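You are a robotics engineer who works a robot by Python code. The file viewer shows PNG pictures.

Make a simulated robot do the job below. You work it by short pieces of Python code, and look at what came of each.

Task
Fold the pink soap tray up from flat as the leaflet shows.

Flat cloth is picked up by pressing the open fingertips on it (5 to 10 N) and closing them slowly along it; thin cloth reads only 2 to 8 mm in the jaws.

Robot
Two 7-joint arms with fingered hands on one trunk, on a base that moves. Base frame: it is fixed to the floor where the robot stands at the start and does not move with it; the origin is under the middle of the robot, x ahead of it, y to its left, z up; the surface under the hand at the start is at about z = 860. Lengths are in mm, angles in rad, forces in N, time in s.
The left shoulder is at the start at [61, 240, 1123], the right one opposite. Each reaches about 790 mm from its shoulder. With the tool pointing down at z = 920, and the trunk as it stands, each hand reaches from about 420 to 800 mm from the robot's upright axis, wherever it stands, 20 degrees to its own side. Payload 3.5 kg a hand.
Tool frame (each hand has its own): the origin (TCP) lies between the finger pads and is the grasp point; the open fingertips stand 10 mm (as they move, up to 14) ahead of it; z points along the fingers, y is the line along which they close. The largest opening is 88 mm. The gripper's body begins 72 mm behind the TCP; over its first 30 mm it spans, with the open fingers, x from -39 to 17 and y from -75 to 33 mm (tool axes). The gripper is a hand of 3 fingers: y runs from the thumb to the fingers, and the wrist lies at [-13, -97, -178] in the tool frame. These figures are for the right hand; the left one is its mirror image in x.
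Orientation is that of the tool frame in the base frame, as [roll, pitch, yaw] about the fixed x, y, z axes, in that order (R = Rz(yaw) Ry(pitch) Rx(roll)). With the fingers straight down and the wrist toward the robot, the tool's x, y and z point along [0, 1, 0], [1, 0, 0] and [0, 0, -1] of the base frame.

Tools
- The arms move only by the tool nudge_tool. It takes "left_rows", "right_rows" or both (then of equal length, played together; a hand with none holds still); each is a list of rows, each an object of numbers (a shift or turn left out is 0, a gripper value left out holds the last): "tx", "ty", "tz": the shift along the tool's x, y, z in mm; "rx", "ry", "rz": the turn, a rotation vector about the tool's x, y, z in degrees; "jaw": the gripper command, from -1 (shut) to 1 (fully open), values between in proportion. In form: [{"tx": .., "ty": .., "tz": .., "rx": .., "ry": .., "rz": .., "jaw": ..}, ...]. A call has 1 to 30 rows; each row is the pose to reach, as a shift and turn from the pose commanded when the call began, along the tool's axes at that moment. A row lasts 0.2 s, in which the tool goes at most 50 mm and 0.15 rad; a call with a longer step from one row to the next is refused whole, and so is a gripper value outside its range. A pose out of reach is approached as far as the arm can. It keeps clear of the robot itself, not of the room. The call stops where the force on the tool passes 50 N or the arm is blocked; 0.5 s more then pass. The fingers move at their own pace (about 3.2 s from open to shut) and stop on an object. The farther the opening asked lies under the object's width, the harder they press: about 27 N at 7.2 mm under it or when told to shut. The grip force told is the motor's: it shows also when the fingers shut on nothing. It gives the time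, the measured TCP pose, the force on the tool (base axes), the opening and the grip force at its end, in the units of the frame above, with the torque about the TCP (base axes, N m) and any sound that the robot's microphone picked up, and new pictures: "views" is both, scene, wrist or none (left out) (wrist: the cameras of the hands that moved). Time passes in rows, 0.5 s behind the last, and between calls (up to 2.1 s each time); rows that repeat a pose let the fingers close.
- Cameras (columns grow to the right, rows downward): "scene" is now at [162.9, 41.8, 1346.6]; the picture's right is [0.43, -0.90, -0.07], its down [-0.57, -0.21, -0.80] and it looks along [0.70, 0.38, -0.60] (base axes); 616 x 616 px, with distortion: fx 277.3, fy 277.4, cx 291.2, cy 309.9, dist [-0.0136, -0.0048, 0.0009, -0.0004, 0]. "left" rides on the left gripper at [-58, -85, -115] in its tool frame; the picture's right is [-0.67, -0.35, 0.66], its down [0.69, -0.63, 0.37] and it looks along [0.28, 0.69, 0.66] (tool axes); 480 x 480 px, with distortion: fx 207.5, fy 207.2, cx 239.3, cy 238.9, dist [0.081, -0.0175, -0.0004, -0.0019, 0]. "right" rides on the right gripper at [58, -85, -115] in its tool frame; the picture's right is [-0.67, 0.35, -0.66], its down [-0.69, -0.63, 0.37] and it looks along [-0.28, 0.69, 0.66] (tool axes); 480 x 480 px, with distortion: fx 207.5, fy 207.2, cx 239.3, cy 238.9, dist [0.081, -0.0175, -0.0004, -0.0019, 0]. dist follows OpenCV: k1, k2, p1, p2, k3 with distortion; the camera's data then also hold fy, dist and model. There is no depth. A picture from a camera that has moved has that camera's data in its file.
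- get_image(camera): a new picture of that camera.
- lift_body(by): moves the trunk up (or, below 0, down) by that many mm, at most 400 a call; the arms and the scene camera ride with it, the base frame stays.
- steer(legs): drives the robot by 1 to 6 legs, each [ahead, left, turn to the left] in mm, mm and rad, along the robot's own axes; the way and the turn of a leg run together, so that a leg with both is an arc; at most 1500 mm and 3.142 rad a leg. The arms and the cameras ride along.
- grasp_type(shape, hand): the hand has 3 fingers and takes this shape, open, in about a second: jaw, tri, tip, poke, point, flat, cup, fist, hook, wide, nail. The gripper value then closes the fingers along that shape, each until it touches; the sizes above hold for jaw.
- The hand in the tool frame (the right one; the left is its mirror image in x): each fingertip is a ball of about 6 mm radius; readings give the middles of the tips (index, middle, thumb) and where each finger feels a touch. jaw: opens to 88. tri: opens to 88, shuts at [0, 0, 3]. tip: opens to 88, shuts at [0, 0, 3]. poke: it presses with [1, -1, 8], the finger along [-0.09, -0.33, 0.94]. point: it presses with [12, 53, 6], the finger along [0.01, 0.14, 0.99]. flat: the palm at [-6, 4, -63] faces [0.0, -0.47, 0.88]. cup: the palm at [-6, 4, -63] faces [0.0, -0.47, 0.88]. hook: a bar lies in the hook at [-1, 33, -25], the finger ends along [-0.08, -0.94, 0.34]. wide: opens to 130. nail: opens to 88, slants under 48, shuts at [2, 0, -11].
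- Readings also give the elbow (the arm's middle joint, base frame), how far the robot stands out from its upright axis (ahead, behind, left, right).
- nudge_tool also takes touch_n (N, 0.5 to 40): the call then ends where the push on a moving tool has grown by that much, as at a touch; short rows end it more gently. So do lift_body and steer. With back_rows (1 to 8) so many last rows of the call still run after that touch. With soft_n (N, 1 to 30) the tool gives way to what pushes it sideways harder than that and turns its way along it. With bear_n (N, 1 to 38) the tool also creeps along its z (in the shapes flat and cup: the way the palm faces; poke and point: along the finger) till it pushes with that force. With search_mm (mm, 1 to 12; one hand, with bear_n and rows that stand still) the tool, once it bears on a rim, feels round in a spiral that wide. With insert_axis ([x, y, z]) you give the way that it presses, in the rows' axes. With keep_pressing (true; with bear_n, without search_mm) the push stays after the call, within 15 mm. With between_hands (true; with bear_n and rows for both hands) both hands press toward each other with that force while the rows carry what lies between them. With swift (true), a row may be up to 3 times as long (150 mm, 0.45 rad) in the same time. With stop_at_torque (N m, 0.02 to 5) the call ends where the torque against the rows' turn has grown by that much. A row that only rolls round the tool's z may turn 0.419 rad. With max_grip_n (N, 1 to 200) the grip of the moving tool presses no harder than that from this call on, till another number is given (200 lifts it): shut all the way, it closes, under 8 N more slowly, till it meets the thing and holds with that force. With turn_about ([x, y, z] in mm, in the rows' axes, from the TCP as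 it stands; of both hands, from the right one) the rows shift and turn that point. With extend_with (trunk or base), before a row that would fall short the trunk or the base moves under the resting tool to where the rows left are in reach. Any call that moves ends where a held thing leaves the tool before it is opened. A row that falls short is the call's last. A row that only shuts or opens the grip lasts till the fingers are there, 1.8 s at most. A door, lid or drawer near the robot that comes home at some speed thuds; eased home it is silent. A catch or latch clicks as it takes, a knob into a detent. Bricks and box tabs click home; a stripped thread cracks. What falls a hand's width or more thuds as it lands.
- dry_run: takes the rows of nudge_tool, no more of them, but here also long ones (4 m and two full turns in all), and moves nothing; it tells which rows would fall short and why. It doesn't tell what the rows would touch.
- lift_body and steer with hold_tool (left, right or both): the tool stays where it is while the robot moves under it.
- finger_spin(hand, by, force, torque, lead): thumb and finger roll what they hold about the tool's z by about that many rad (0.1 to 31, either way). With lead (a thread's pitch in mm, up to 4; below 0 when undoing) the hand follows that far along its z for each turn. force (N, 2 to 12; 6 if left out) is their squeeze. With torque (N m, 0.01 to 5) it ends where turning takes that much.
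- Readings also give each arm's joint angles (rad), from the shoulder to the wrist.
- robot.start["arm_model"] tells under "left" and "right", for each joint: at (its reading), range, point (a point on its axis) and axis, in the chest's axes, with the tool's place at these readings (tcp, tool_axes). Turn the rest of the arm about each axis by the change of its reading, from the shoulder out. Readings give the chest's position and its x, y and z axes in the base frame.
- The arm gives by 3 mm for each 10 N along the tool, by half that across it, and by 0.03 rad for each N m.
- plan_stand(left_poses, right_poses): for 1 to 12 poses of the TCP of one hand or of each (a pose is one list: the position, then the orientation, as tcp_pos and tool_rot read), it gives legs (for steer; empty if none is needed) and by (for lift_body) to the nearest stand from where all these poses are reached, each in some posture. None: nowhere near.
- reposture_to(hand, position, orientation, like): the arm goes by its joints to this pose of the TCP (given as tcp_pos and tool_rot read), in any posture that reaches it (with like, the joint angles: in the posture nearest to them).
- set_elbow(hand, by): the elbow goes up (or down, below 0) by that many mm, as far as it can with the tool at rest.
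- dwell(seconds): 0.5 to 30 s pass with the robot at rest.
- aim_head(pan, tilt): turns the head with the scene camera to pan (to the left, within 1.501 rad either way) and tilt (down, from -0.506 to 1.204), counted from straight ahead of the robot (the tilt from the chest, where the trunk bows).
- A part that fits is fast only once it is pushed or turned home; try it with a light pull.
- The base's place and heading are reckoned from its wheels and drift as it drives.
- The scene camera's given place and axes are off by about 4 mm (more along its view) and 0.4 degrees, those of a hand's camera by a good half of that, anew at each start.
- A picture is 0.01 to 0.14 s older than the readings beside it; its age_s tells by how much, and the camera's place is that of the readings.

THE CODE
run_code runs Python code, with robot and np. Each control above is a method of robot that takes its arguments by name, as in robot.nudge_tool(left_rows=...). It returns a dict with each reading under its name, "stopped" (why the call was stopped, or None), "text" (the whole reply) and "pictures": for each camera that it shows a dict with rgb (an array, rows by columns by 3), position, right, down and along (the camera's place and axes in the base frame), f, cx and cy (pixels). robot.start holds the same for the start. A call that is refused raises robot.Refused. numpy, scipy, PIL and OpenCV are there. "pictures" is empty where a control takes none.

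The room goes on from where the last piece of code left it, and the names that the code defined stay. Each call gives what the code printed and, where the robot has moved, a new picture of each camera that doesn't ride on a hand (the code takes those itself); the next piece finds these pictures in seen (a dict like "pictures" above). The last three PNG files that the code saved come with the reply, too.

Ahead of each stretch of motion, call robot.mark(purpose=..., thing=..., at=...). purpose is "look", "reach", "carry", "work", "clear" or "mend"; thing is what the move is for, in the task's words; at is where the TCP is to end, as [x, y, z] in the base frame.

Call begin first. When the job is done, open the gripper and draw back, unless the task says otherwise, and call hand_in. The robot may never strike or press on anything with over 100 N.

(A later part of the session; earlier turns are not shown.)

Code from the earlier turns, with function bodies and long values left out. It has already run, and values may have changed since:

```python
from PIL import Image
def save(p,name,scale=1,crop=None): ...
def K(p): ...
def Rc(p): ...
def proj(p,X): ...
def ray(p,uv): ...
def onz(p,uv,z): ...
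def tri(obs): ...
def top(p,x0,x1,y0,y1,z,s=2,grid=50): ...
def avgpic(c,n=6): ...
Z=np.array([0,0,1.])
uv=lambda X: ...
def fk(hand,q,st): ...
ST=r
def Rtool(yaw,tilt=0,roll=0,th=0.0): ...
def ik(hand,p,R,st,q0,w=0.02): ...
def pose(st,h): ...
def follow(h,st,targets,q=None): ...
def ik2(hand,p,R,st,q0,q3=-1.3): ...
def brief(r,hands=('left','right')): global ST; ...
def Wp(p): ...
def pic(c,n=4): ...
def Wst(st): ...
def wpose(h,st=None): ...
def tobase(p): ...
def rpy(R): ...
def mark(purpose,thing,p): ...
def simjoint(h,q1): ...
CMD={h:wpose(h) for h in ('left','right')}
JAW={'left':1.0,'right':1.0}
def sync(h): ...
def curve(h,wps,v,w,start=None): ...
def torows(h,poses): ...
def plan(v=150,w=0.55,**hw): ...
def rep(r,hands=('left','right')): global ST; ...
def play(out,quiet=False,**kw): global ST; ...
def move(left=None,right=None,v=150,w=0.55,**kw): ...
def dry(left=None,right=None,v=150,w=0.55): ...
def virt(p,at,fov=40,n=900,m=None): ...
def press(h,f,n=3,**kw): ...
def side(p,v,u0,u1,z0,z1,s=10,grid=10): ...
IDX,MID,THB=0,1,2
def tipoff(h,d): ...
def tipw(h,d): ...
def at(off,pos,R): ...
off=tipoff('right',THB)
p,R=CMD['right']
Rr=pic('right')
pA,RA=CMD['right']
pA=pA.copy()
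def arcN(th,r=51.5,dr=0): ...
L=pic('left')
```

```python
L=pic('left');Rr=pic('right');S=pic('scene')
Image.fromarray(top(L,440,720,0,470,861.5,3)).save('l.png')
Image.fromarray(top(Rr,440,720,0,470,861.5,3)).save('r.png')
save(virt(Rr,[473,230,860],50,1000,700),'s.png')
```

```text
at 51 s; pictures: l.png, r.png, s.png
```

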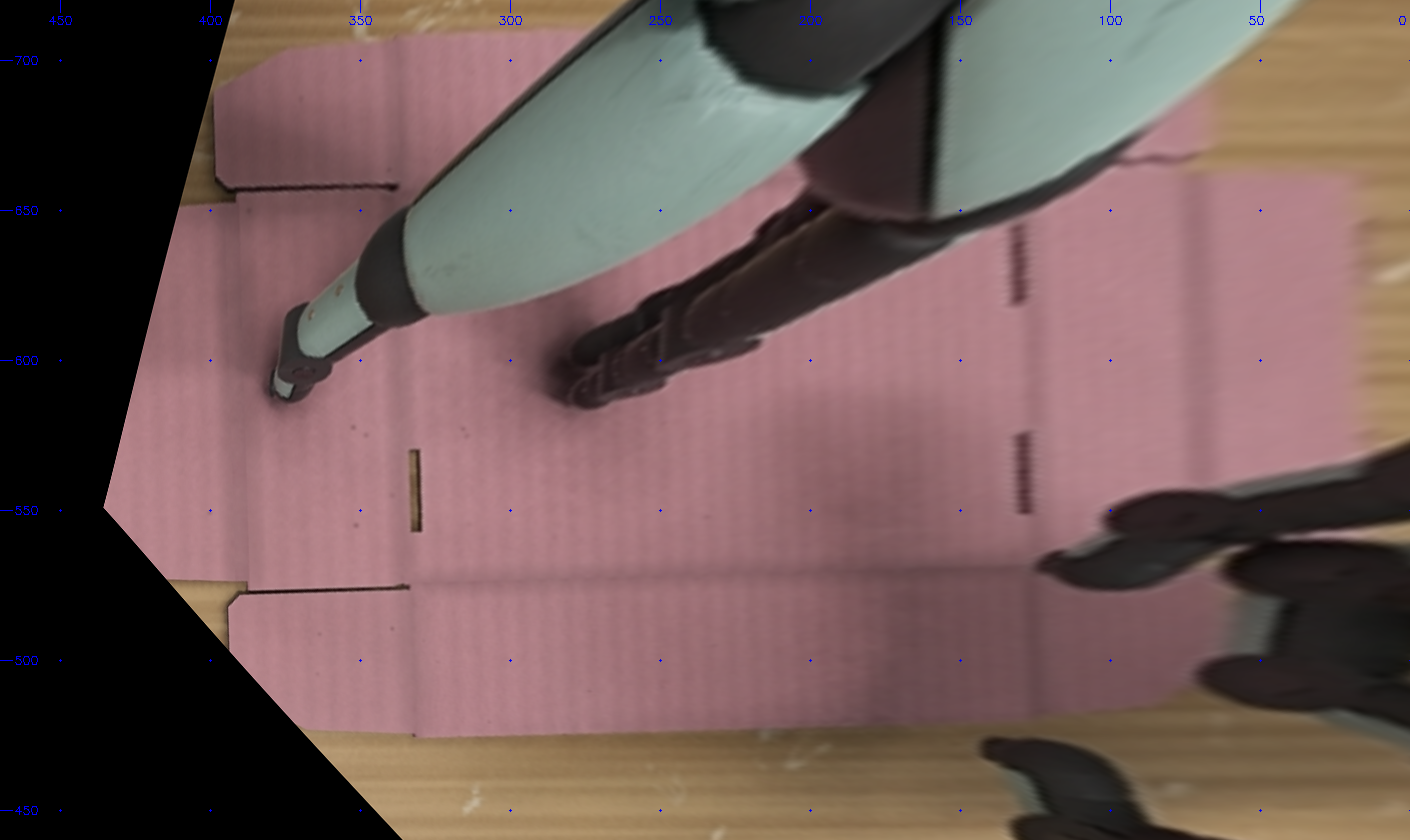

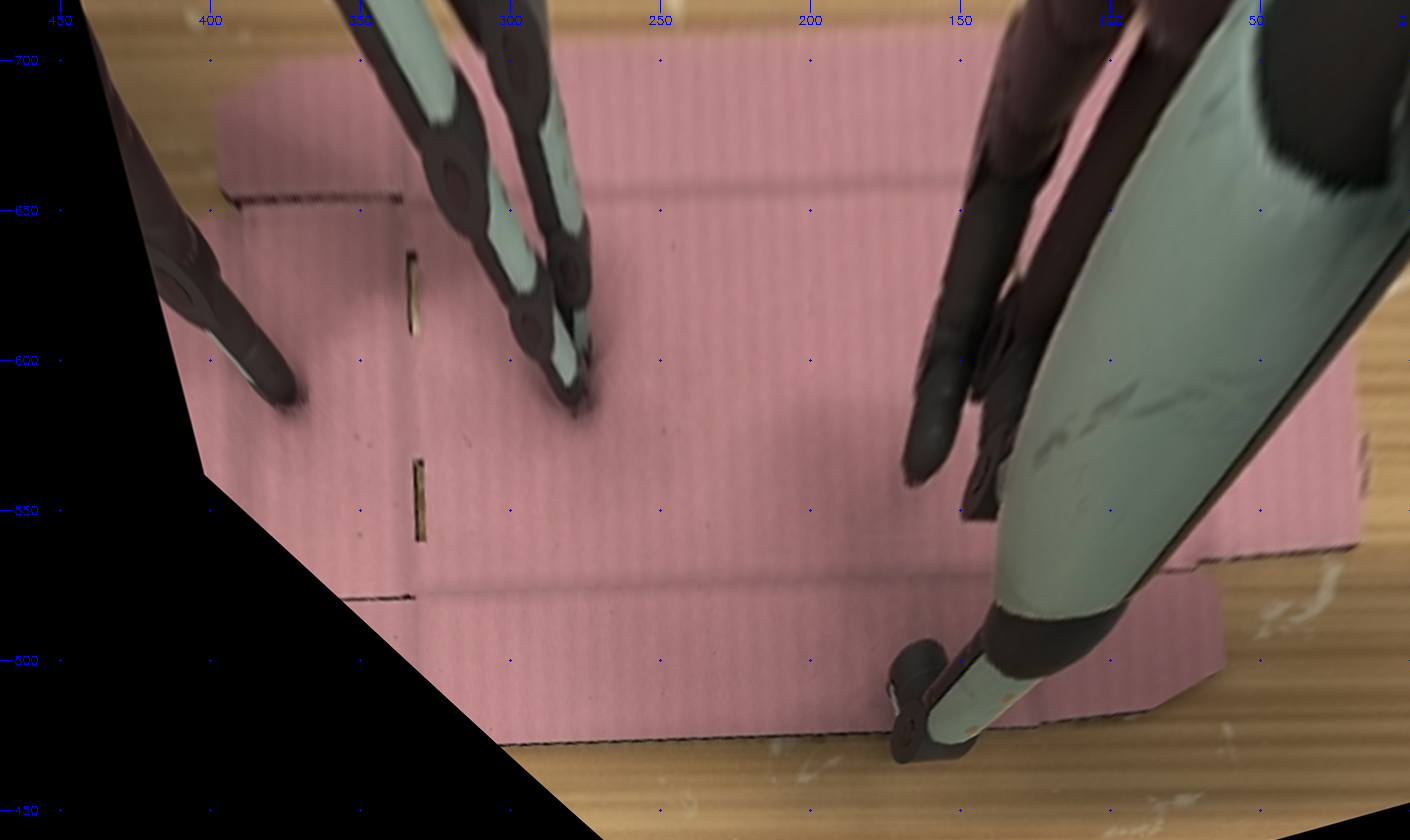

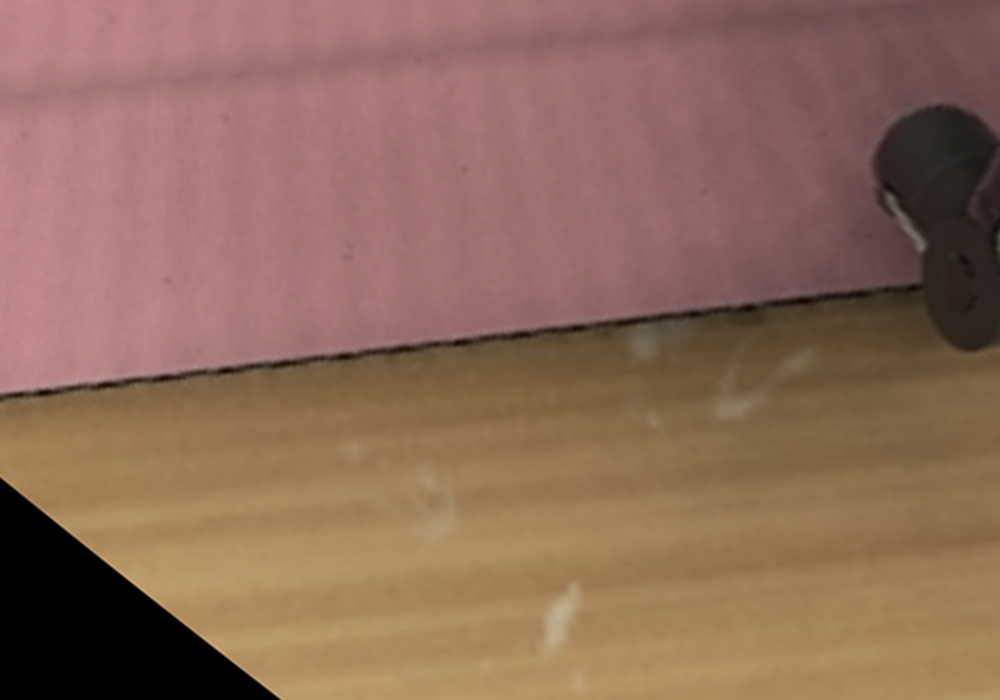

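```python
mark('mend','near long wall of the tray',[495,235,862])
sync('left'); offL=tipoff('left',MID); tl=tipw('left',MID); RL=Rtool(-90,-0.5)
sync('right'); R=Rtool(1.6,15); off=tipoff('right',THB)
r=move(right=[(at(off,[463,235,874],R),R)],v=80,quiet=True)
r=move(left=[(at(offL,tl,RL),RL)],w=0.05,bear_n=18,keep_pressing=True)
sync('right')
r=move(right=[(at(off,[463,235,862],R),R)],v=12,touch_n=3)
p,R=CMD['right']
r=move(right=[(p+[0.3,0,0],R,None,0.8),(p+[10.5,0,0],R)],v=12,bear_n=6)
L=pic('left',2); Image.fromarray(side(L,235,430,545,845,920,11)).save('l.png')
Rr=pic('right',2); save(virt(Rr,tipw('right',THB),30),'r.png')
```

```text
t 53.3 stopped: None
  left p [589.4 326.8 869.5] dev [-0.3 -0.3 -1.5] [-1.1 -0.3 -0.5] F [ 2.5  1.4 19. ] T [-0.93, -0.16, 0.14] w 82.1 gf 0.1
      tips [[-5.2, 49.4, 1.9], [9.7, 49.9, 3.3], [-0.9, -50.0, 0.8]] W [[583.8, 277.4, 868.0], [598.7, 276.8, 866.7], [588.9, 376.8, 868.2]] q [1.43, 0.56, -1.11, 0.9, 2.33, -1.38, -0.74]
   left_still pressing with : 18
   left_touch : [None, [8.3, 52.3, 9.6], None]
   left joints allow a turn about the tool's z of : [0.175, -2.967]
t 55.0 stopped: stopped in row 6 (right hand): the force on the tool changed by as much as was asked; the commanded pose now lies on the row's line, as far along as the tool got
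  right p [490.  234.7 863.1] dev [-1.2 -0.6  5. ] [-0.2 -0.1  0.1] F [-0.6 -0.8  1.4] T [-0.05, 0.01, -0.01] w 39.6 gf 0.1
      tips [[-0.5, 25.5, -9.8], [-7.8, -3.9, -39.8], [0.7, -26.1, -11.5]] W [[512.1, 234.9, 879.2], [476.1, 226.6, 900.5], [461.8, 234.6, 867.4]] q [1.44, 0.68, -1.49, 2.0, 0.94, -1.79, 2.33]
   left_still pressing with : 18
   left_touch : [None, [8.3, 52.8, 9.3], None]
   right_touch : [None, None, [-3.2, -29.4, -5.7]]
   right joints allow a turn about the tool's z of : [0.524, -3.491]
   stopped in row 6 (right hand) : the force on the tool changed by as much as was asked; the commanded pose now lies on the row's line, as far along as the tool got
t 56.8 stopped: None
  right p [499.  235.3 863.5] dev [-1.5  0.7  0.4] [0.1 0.3 0.1] F [-9.3 -0.8  5.7] T [0.0, 0.19, -0.01] w 40.2 gf 0.0
      tips [[-0.5, 25.5, -9.8], [-7.8, -3.9, -39.8], [0.1, -29.1, -10.7]] W [[521.1, 235.5, 879.5], [485.3, 227.1, 901.0], [468.1, 234.5, 866.5]] q [1.44, 0.68, -1.49, 1.96, 0.94, -1.75, 2.29]
   left_still pressing with : 18
   left_touch : [None, [8.4, 53.5, 8.9], None]
   right_touch : [None, None, [-3.3, -27.2, -4.1]]
   right joints allow a turn about the tool's z of : [1.222, -3.491]
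at 57 s; pictures: scene, l.png, r.png
```

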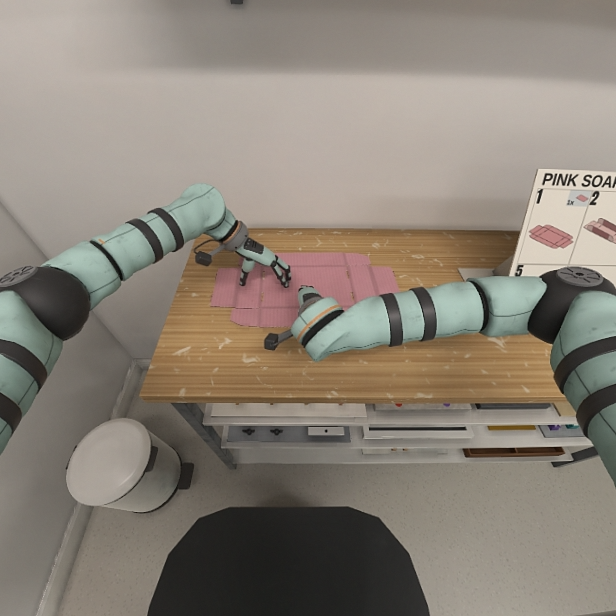

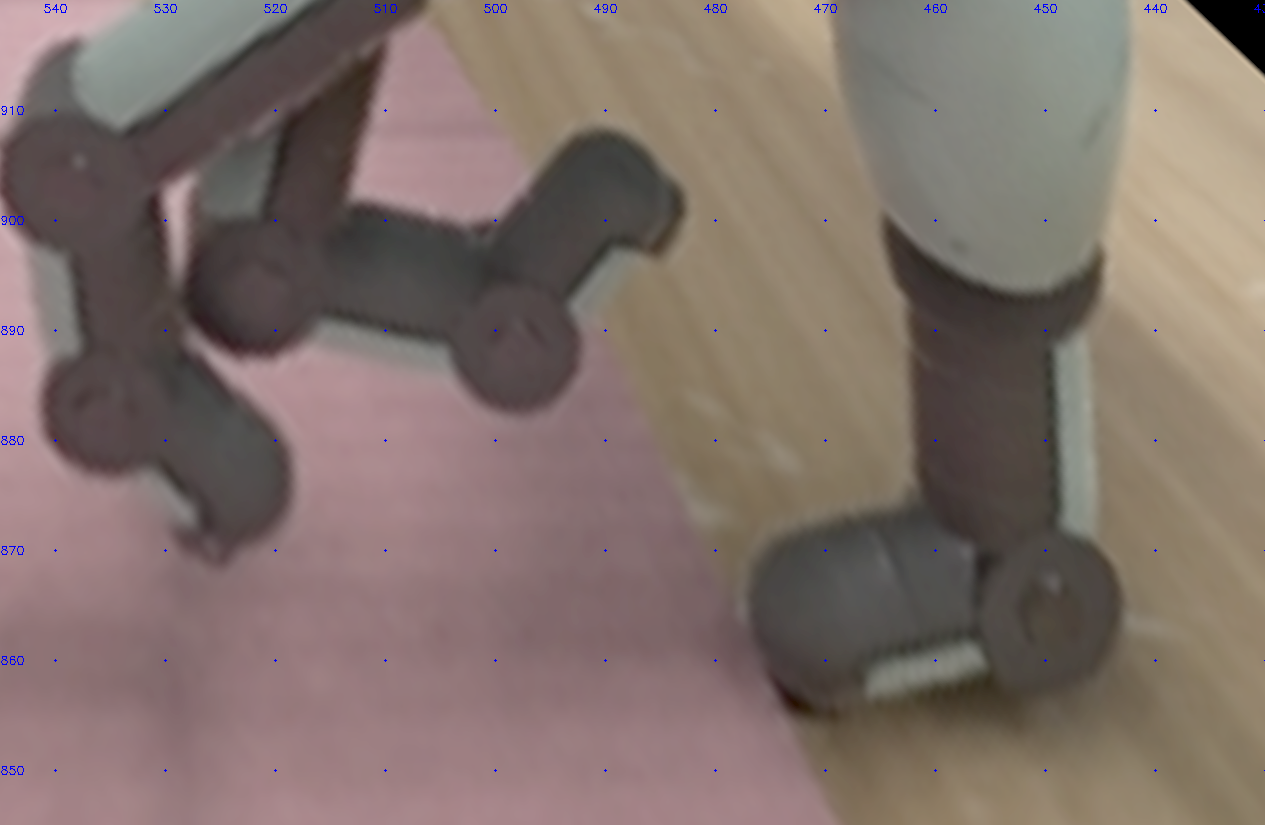

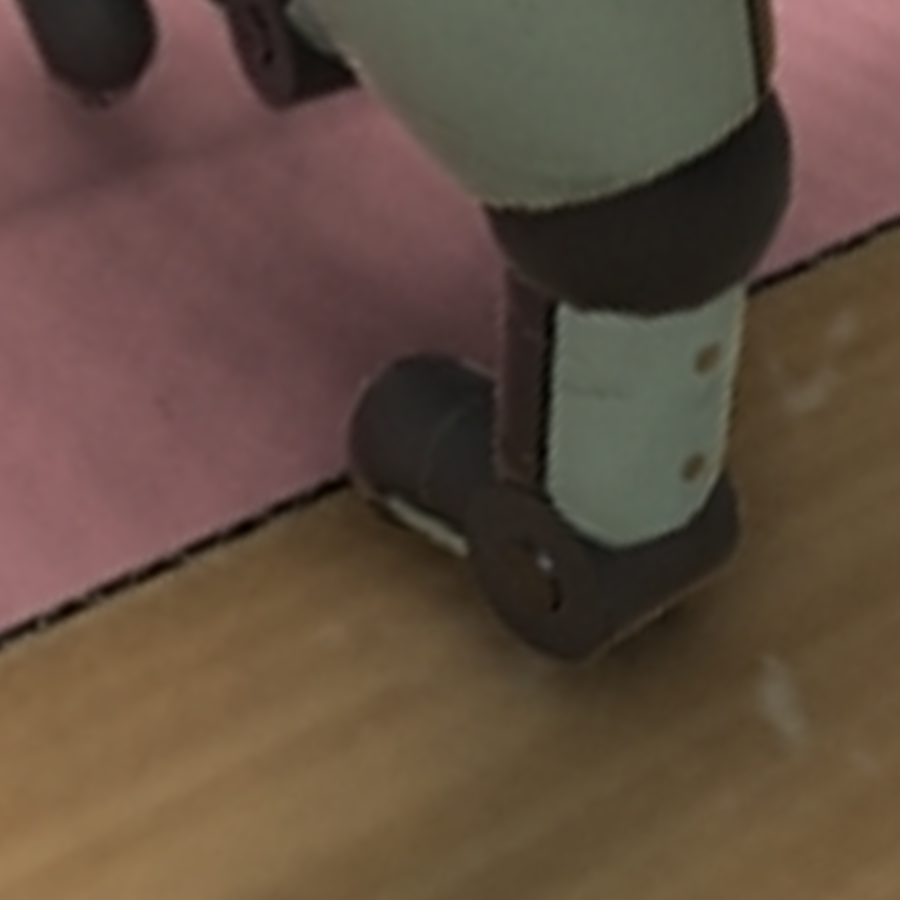

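```python
mark('work','near long wall of the tray',[580,235,900])
pA,RA=CMD['right']; pA=pA.copy()
r=move(right=[(pA+[0.8,0,3],RA),(pA+[1.6,0,9],RA)],v=10)
L=pic('left',1); Image.fromarray(side(L,235,430,545,845,920,11)).save('l.png')
Rr=pic('right',1); save(virt(Rr,tipw('right',THB),40),'r.png')
```

```text
t 58.2 stopped: None
  right p [500.1 233.9 869.7] dev [-0.5 -1.4 -2.8] [-0.2 -0.1  0.2] F [-13.4  -2.6   0.4] T [-0.01, 0.04, 0.05] w 40.3 gf 0.1
      tips [[-0.5, 25.5, -9.8], [-7.8, -3.9, -39.8], [1.0, -26.4, -12.1]] W [[522.2, 234.3, 885.7], [486.4, 225.9, 907.2], [471.4, 234.0, 874.6]] q [1.45, 0.69, -1.48, 1.97, 0.95, -1.76, 2.29]
   left_still pressing with : 18
   left_touch : [None, [7.9, 52.0, 8.3], None]
   right_touch : [None, None, [-1.9, -21.9, -4.6]]
   right joints allow a turn about the tool's z of : [0.524, -3.491]
at 58 s; pictures: scene, l.png, r.png
```

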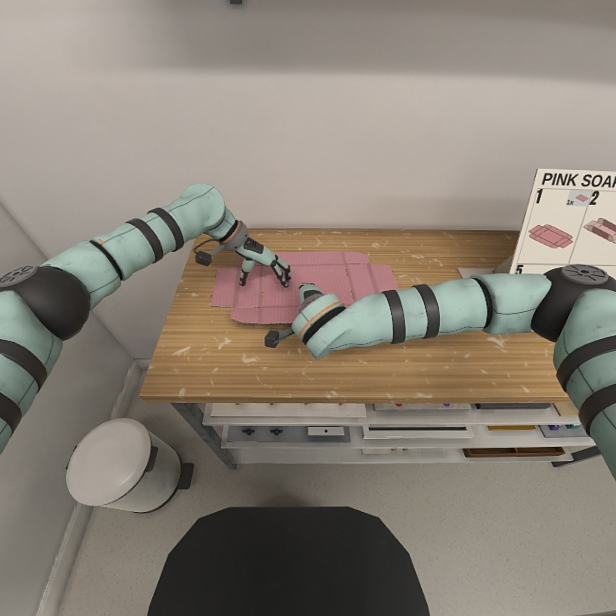

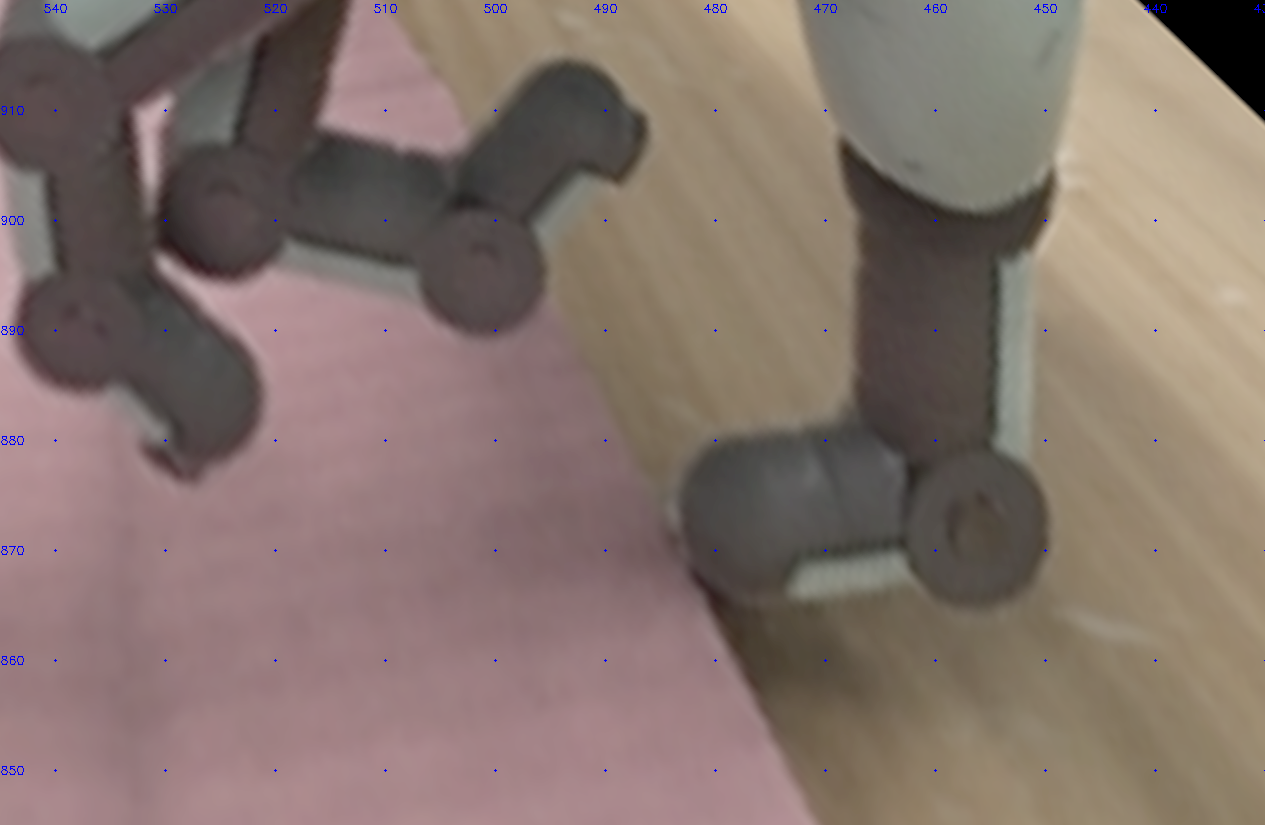

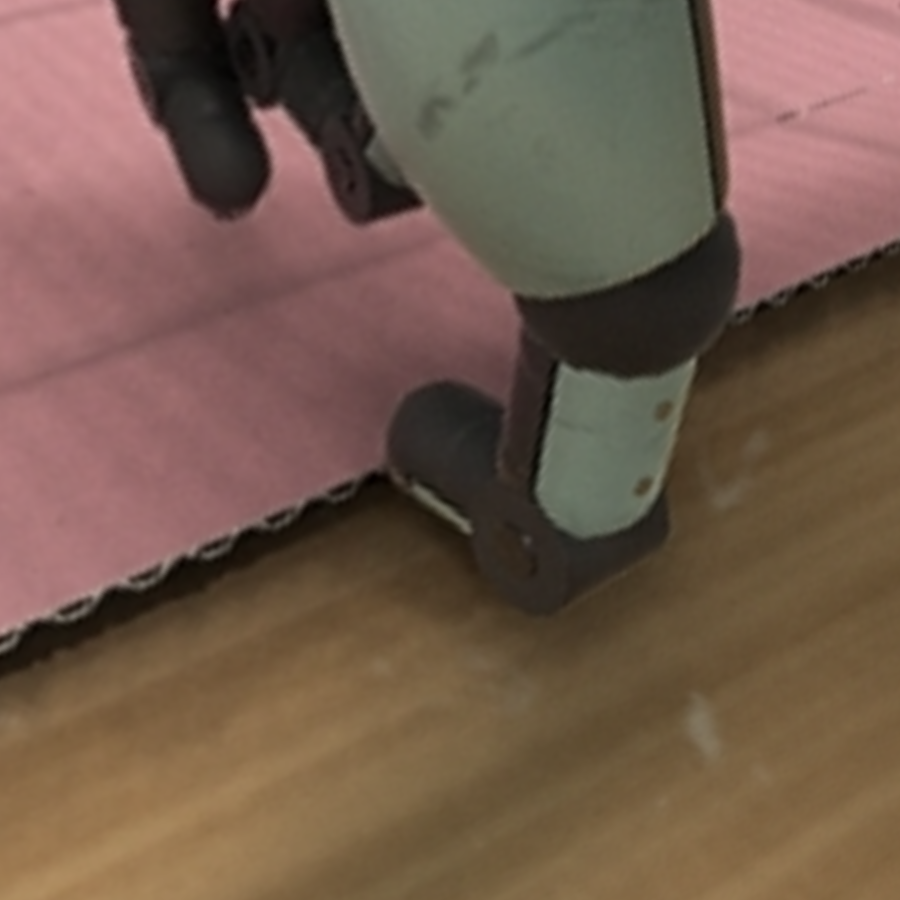

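```python
pA,RA=CMD['right']; pA=pA.copy()
def arcd(th,th0,r=51.5,dr=0,dirv=np.array([1,0.05,0])):
    t=np.radians(th);t0=np.radians(th0); return dirv*(r*np.cos(t0)-(r-dr)*np.cos(t))+Z*((r-dr)*np.sin(t)-r*np.sin(t0))
r=move(right=[(pA+arcd(t,9,dr=1.0*(t-9)/46),RA) for t in (15,25,35,45,55)],v=25)
L=pic('left',1); Image.fromarray(side(L,235,440,590,845,945,8)).save('l.png')
Rr=pic('right',1); save(virt(Rr,tipw('right',THB),70),'r.png')
```

```text
t 60.5 stopped: None
  right p [526.5 235.7 902.5] dev [ 4.1 -0.7 -3.3] [-0.2 -0.3 -0.1] F [ 0.8 -0.9  1.1] T [0.0, 0.02, 0.03] w 40.2 gf 0.0
      tips [[-0.5, 25.5, -9.8], [-7.8, -3.9, -39.8], [1.0, -26.4, -12.1]] W [[548.6, 235.9, 918.6], [512.7, 227.7, 940.0], [497.9, 235.9, 907.4]] q [1.51, 0.71, -1.42, 1.92, 1.02, -1.72, 2.2]
   left_still pressing with : 18
   left_touch : [None, [7.5, 53.4, 9.0], None]
   right joints allow a turn about the tool's z of : [0.524, -1.047]
at 61 s; pictures: scene, l.png, r.png
```

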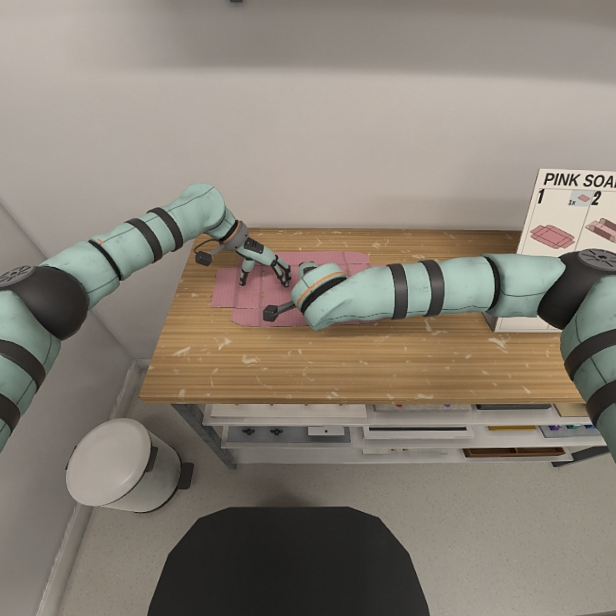

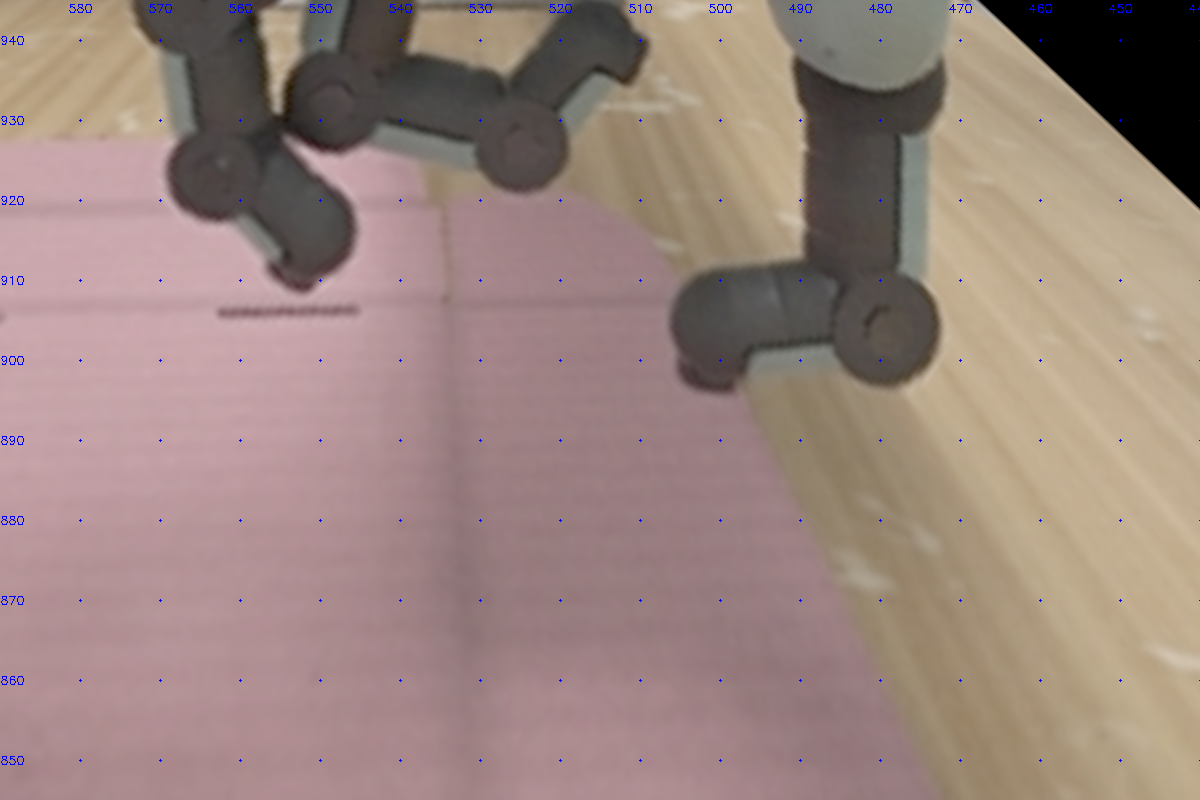

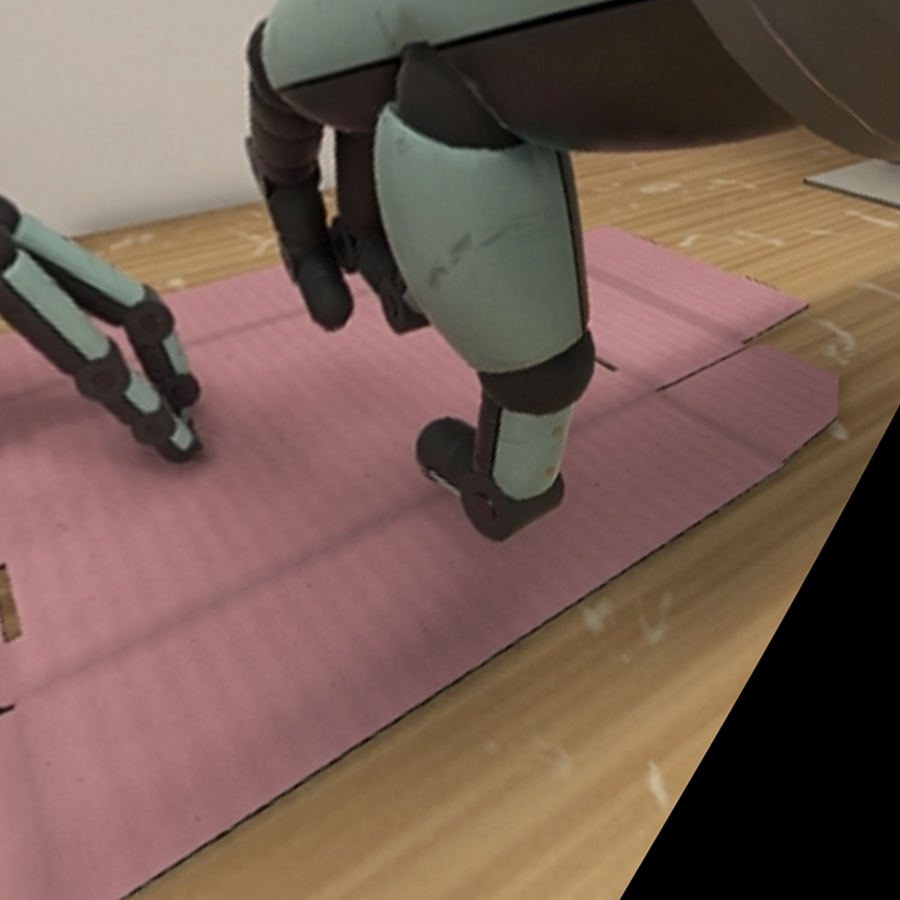

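```python
L=pic('left',3);Rr=pic('right',3)
Image.fromarray(top(L,440,740,0,470,861.5,3)).save('l.png')
Image.fromarray(top(Rr,440,740,0,470,861.5,3)).save('r.png')
save(virt(Rr,[480,340,860],50,1000,700),'s.png')
```

```text
at 61 s; pictures: l.png, r.png, s.png
```

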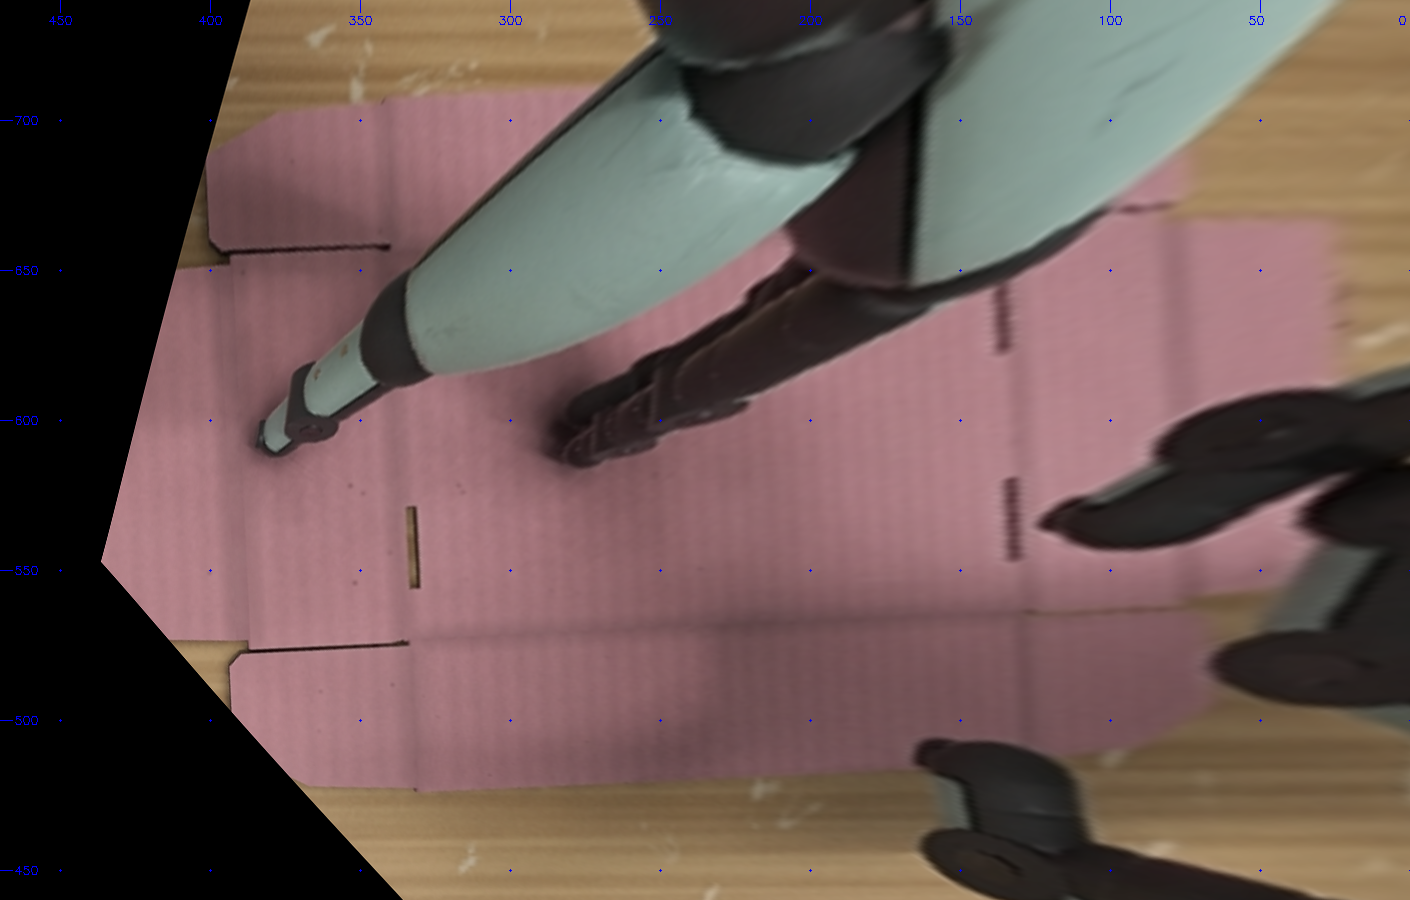

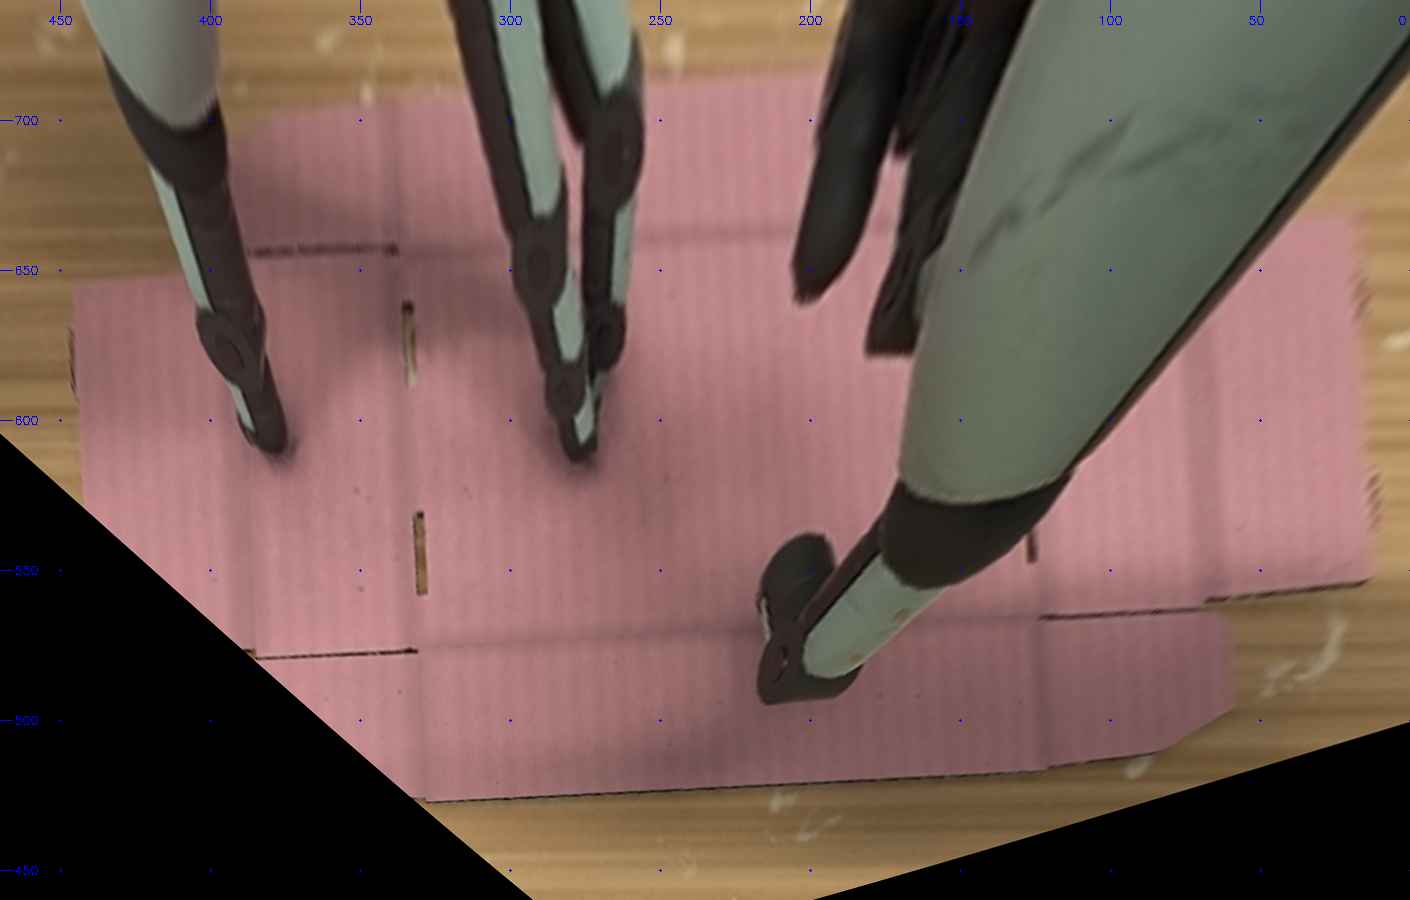

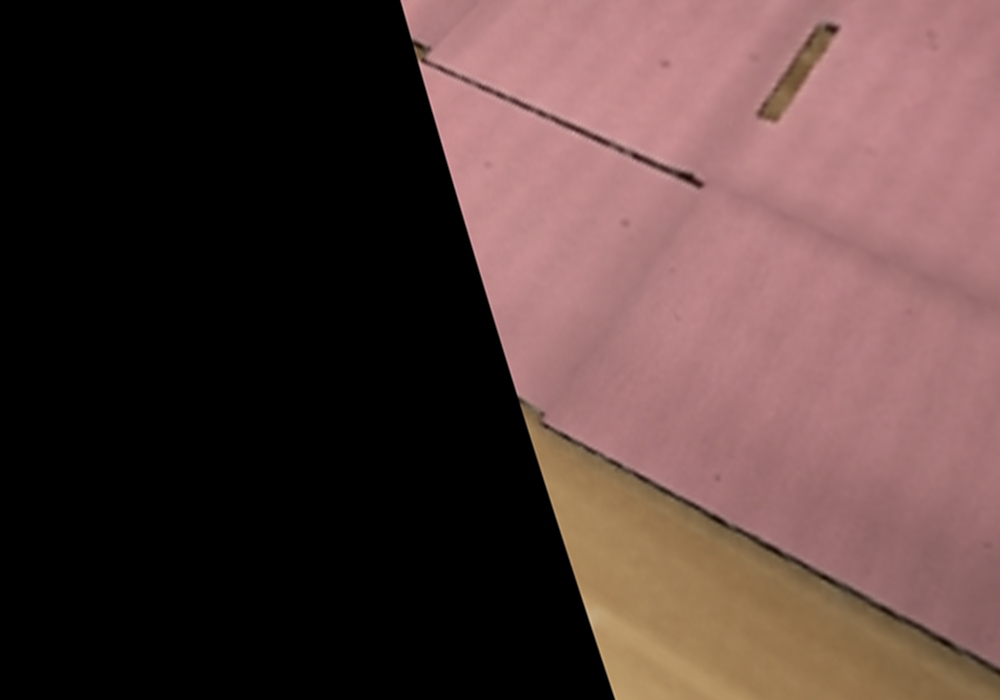

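```python
S=pic('scene',2)
for z in (250,300): print('base',onz(S,[(228,507),(352,507),(196,520),(168,556),(147,615),(428,615)],z))
print('bin',onz(S,[(192,464),(189,488),(165,500),(135,512),(100,507)],0))
print('bench left edge',onz(S,[(139.5,396),(199.5,228.5)],860))
Image.fromarray(top(S,300,850,100,600,860,2)).save('s.png')
sw=Wst(ST); sw2=dict(sw); sw2['chest position']=sw['chest position']+[0,170,0]
C=np.array([540,457,860.])
def chk(h,name,p,R,st,q3=-1.3,q0=None):
    q,e,er=ik2(h,np.array(p,float),R,st,np.array([1.4,.8,-1.3,1.4,1.7,-1.3,0.8]) if q0 is None else q0,q3); J=fk(h,q,st)[2]
    print(h,name,np.round(q,2).tolist(),round(e,1),round(er,1),'elbow',J[3],'wrist',J[5])
oT=[0,-26.5,-11.5];oI=[0,25.5,-9.8]
chk('right','drag0',[595,187,856],Rtool(93),sw2); chk('right','hold',C+[0,-46,-4],Rtool(90),sw2)
chk('left','near0',at(oT,C+[-130,92,-9],Rtool(0,28)),Rtool(0,28),sw2); chk('left','near1',at(oT,C+[-40,92,35],Rtool(0,15)),Rtool(0,15),sw2)
chk('left','far0',at(oI,C+[130,92,-9],Rtool(0,-25)),Rtool(0,-25),sw2); chk('left','far1',at(oI,C+[40,92,35],Rtool(0,-15)),Rtool(0,-15),sw2)
chk('left','end',at(oT,C+[0,220,-9],Rtool(-90,25)),Rtool(-90,25),sw2); chk('left','roll',C+[0,90,50],Rtool(-90,0),sw2)
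```

```text
base [[ 205.4  466.8  250. ]
 [ 209.7   71.5  250. ]
 [ 170.1  561.6  250. ]
 [  82.4  625.5  250. ]
 [ -42.4  649.6  250. ]
 [ -34.  -105.2  250. ]]
base [[202.4 457.4 300. ]
 [206.5  80.5 300. ]
 [168.7 547.8 300. ]
 [ 85.1 608.8 300. ]
 [-33.9 631.8 300. ]
 [-25.9 -88.  300. ]]
bin [[ 368.9  690.     0. ]
 [ 281.4  682.1    0. ]
 [ 238.7  768.5    0. ]
 [ 196.7  875.1    0. ]
 [ 209.  1020.4    0. ]]
bench left edge [[324.9 530.7 860. ]
 [817.2 534.6 860. ]]
right drag0 [1.4, 0.83, -1.3, 0.73, 2.73, -1.58, -1.12] 0.0 0.0 elbow [ 332.    66.9 1090.8] wrist [ 612.6   90.9 1033.8]
right hold [1.44, 0.65, -1.3, 1.22, 2.25, -1.11, -0.6] 0.0 0.0 elbow [ 349.5  116.8 1083.1] wrist [ 552.6  314.1 1033.8]
left near0 [0.94, 0.86, -1.3, 2.3, 0.43, -1.93, 2.23] 0.0 0.0 elbow [253.7 847.6 988. ] wrist [269.8 561.7 964.8]
left near1 [1.31, 0.92, -1.3, 2.02, 0.89, -1.59, 2.02] 0.0 0.0 elbow [ 305.1  833.  1081.1] wrist [ 389.   561.7 1037.5]
left far0 [1.6, 0.3, -1.3, 0.37, 1.89, -1.46, 0.82] 0.0 0.0 elbow [ 356.4  638.7 1096.1] wrist [ 630.1  561.7 1055. ]
left far1 [1.51, 0.81, -1.3, 1.54, 1.63, -1.52, 1.54] 0.0 0.0 elbow [ 333.9  790.2 1119.6] wrist [ 505.3  561.7 1088.9]
left end [1.05, 0.9, -0.88, 1.01, 2.81, -1.52, -1.16] 0.0 0.1 elbow [ 273.5  851.5 1027.8] wrist [552.5 810.8 972.3]
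left roll [1.49, 0.89, -1.3, 1.33, 2.44, -1.24, -0.67] 0.0 0.0 elbow [ 322.9  812.8 1122.4] wrist [ 552.7  643.8 1087.8]
at 61 s; pictures: s.png
```

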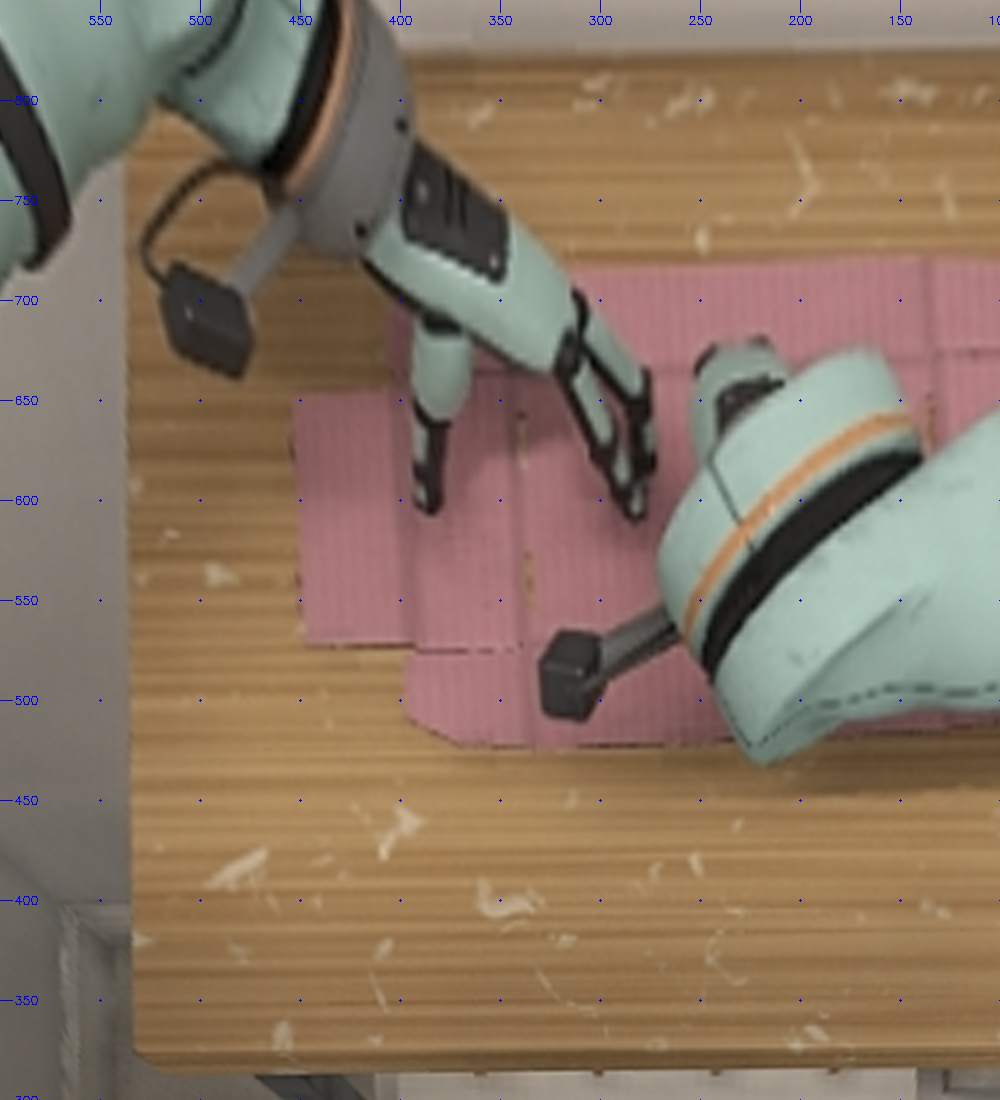

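```python
sync('left'); CMD['left']=(CMD['left'][0]-[0,0,5],CMD['left'][1]); sync('right')
mark('clear','pink soap tray',[470,420,950])
RH=Rtool(93,0.2,-9)
Lw=[([585,332,905],Rtool(-88,0)),([470,420,950],Rtool(-30,20))]
Rw=[([540,228,915],Rtool(20,12)),([592,187,890],RH,1.0)]
dry(left=Lw,right=Rw)
r=move(left=Lw,right=Rw)
r=robot.grasp_type(shape='wide',hand='right'); JAW['right']=1.0
mark('reach','pink soap tray',[592,187,890])
r=robot.steer(legs=[[2,140,0]],hold_tool='right'); rep(r); print(r['robot x, y, heading'],Wst(r)['chest position'])
sync('left');sync('right')
Rr=pic('right',2); Image.fromarray(top(Rr,440,740,0,560,861.5,2.5)).save('r.png')
L=pic('left',2); Image.fromarray(top(L,300,740,100,660,860,2.5)).save('l.png')
```

```text
15 rows: every row is in reach
left fingertips at the last pose, as now bent (base frame): [[411.0, 493.0, 963.0], [417.0, 506.0, 963.0], [324.0, 528.0, 933.0]]
right fingertips at the last pose, as now bent (base frame): [[528.0, 336.0, 900.0], [538.0, 309.0, 931.0], [541.0, 286.0, 902.0]]
t 64.6 stopped: None
  left p [471.8 421.2 950.1] dev [1.8 1.2 0.1] [ 1.7  0.8 -0.9] F [ 0.1 -1.6 -0.1] T [-0.0, -0.01, -0.02] w 82.3 gf 0.0
      tips [[-5.2, 49.4, 1.9], [9.2, 50.2, 3.2], [-0.9, -50.0, 0.8]] W [[509.8, 392.2, 963.8], [518.2, 404.0, 963.1], [431.0, 444.9, 933.5]] q [1.14, 1.36, -1.06, 2.3, 0.91, -0.92, 1.26]
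  right p [592.7 187.  890.7] dev [0.7 0.  0.7] [-0.1  0.1  0. ] F [ 1.1 -1.   0.9] T [-0.04, 0.02, 0.01] w 85.5 gf 0.1
      tips [[-0.2, 49.1, 2.1], [-7.8, -3.9, -39.8], [-0.3, -49.7, 0.9]] W [[590.6, 236.1, 888.8], [594.4, 183.1, 931.2], [595.7, 137.4, 889.7]] q [1.48, 0.76, -1.26, 1.16, 2.33, -1.15, -0.83]
   left joints allow a turn about the tool's z of : [0.349, -1.047]
   right joints allow a turn about the tool's z of : [0.524, -0.698]
t 68.8 stopped: None
  left p [470.3 560.7 948.1] dev [  0.3 140.7  -1.9] [ 1.7  0.8 -0.8] F [-0.3 -0.4 -0.5] T [-0.05, 0.0, 0.0] w 82.3 gf 0.0
      tips [[-5.2, 49.4, 1.9], [9.2, 50.2, 3.2], [-0.9, -50.0, 0.8]] W [[508.3, 531.7, 961.9], [516.7, 543.5, 961.1], [429.5, 584.3, 931.5]] q [1.14, 1.36, -1.06, 2.3, 0.91, -0.92, 1.26]
  right p [592.2 186.9 890.7] dev [ 0.2 -0.1  0.7] [-0.1  0.1  0. ] F [ 0.1 -0.9 -0.1] T [0.01, 0.03, -0.01] w 129.4 gf 0.1
      tips [[4.9, 69.9, -13.8], [-9.7, 70.0, -11.1], [0.7, -71.6, -13.1]] W [[581.6, 256.3, 903.8], [596.4, 257.2, 903.4], [593.3, 115.2, 903.3]] q [1.36, 1.0, -1.19, 1.14, 2.51, -1.32, -1.04]
[-107.3, 386.7, 0.231] [   3.8  402.4 1127.8]
at 69 s; pictures: scene, r.png, l.png
```

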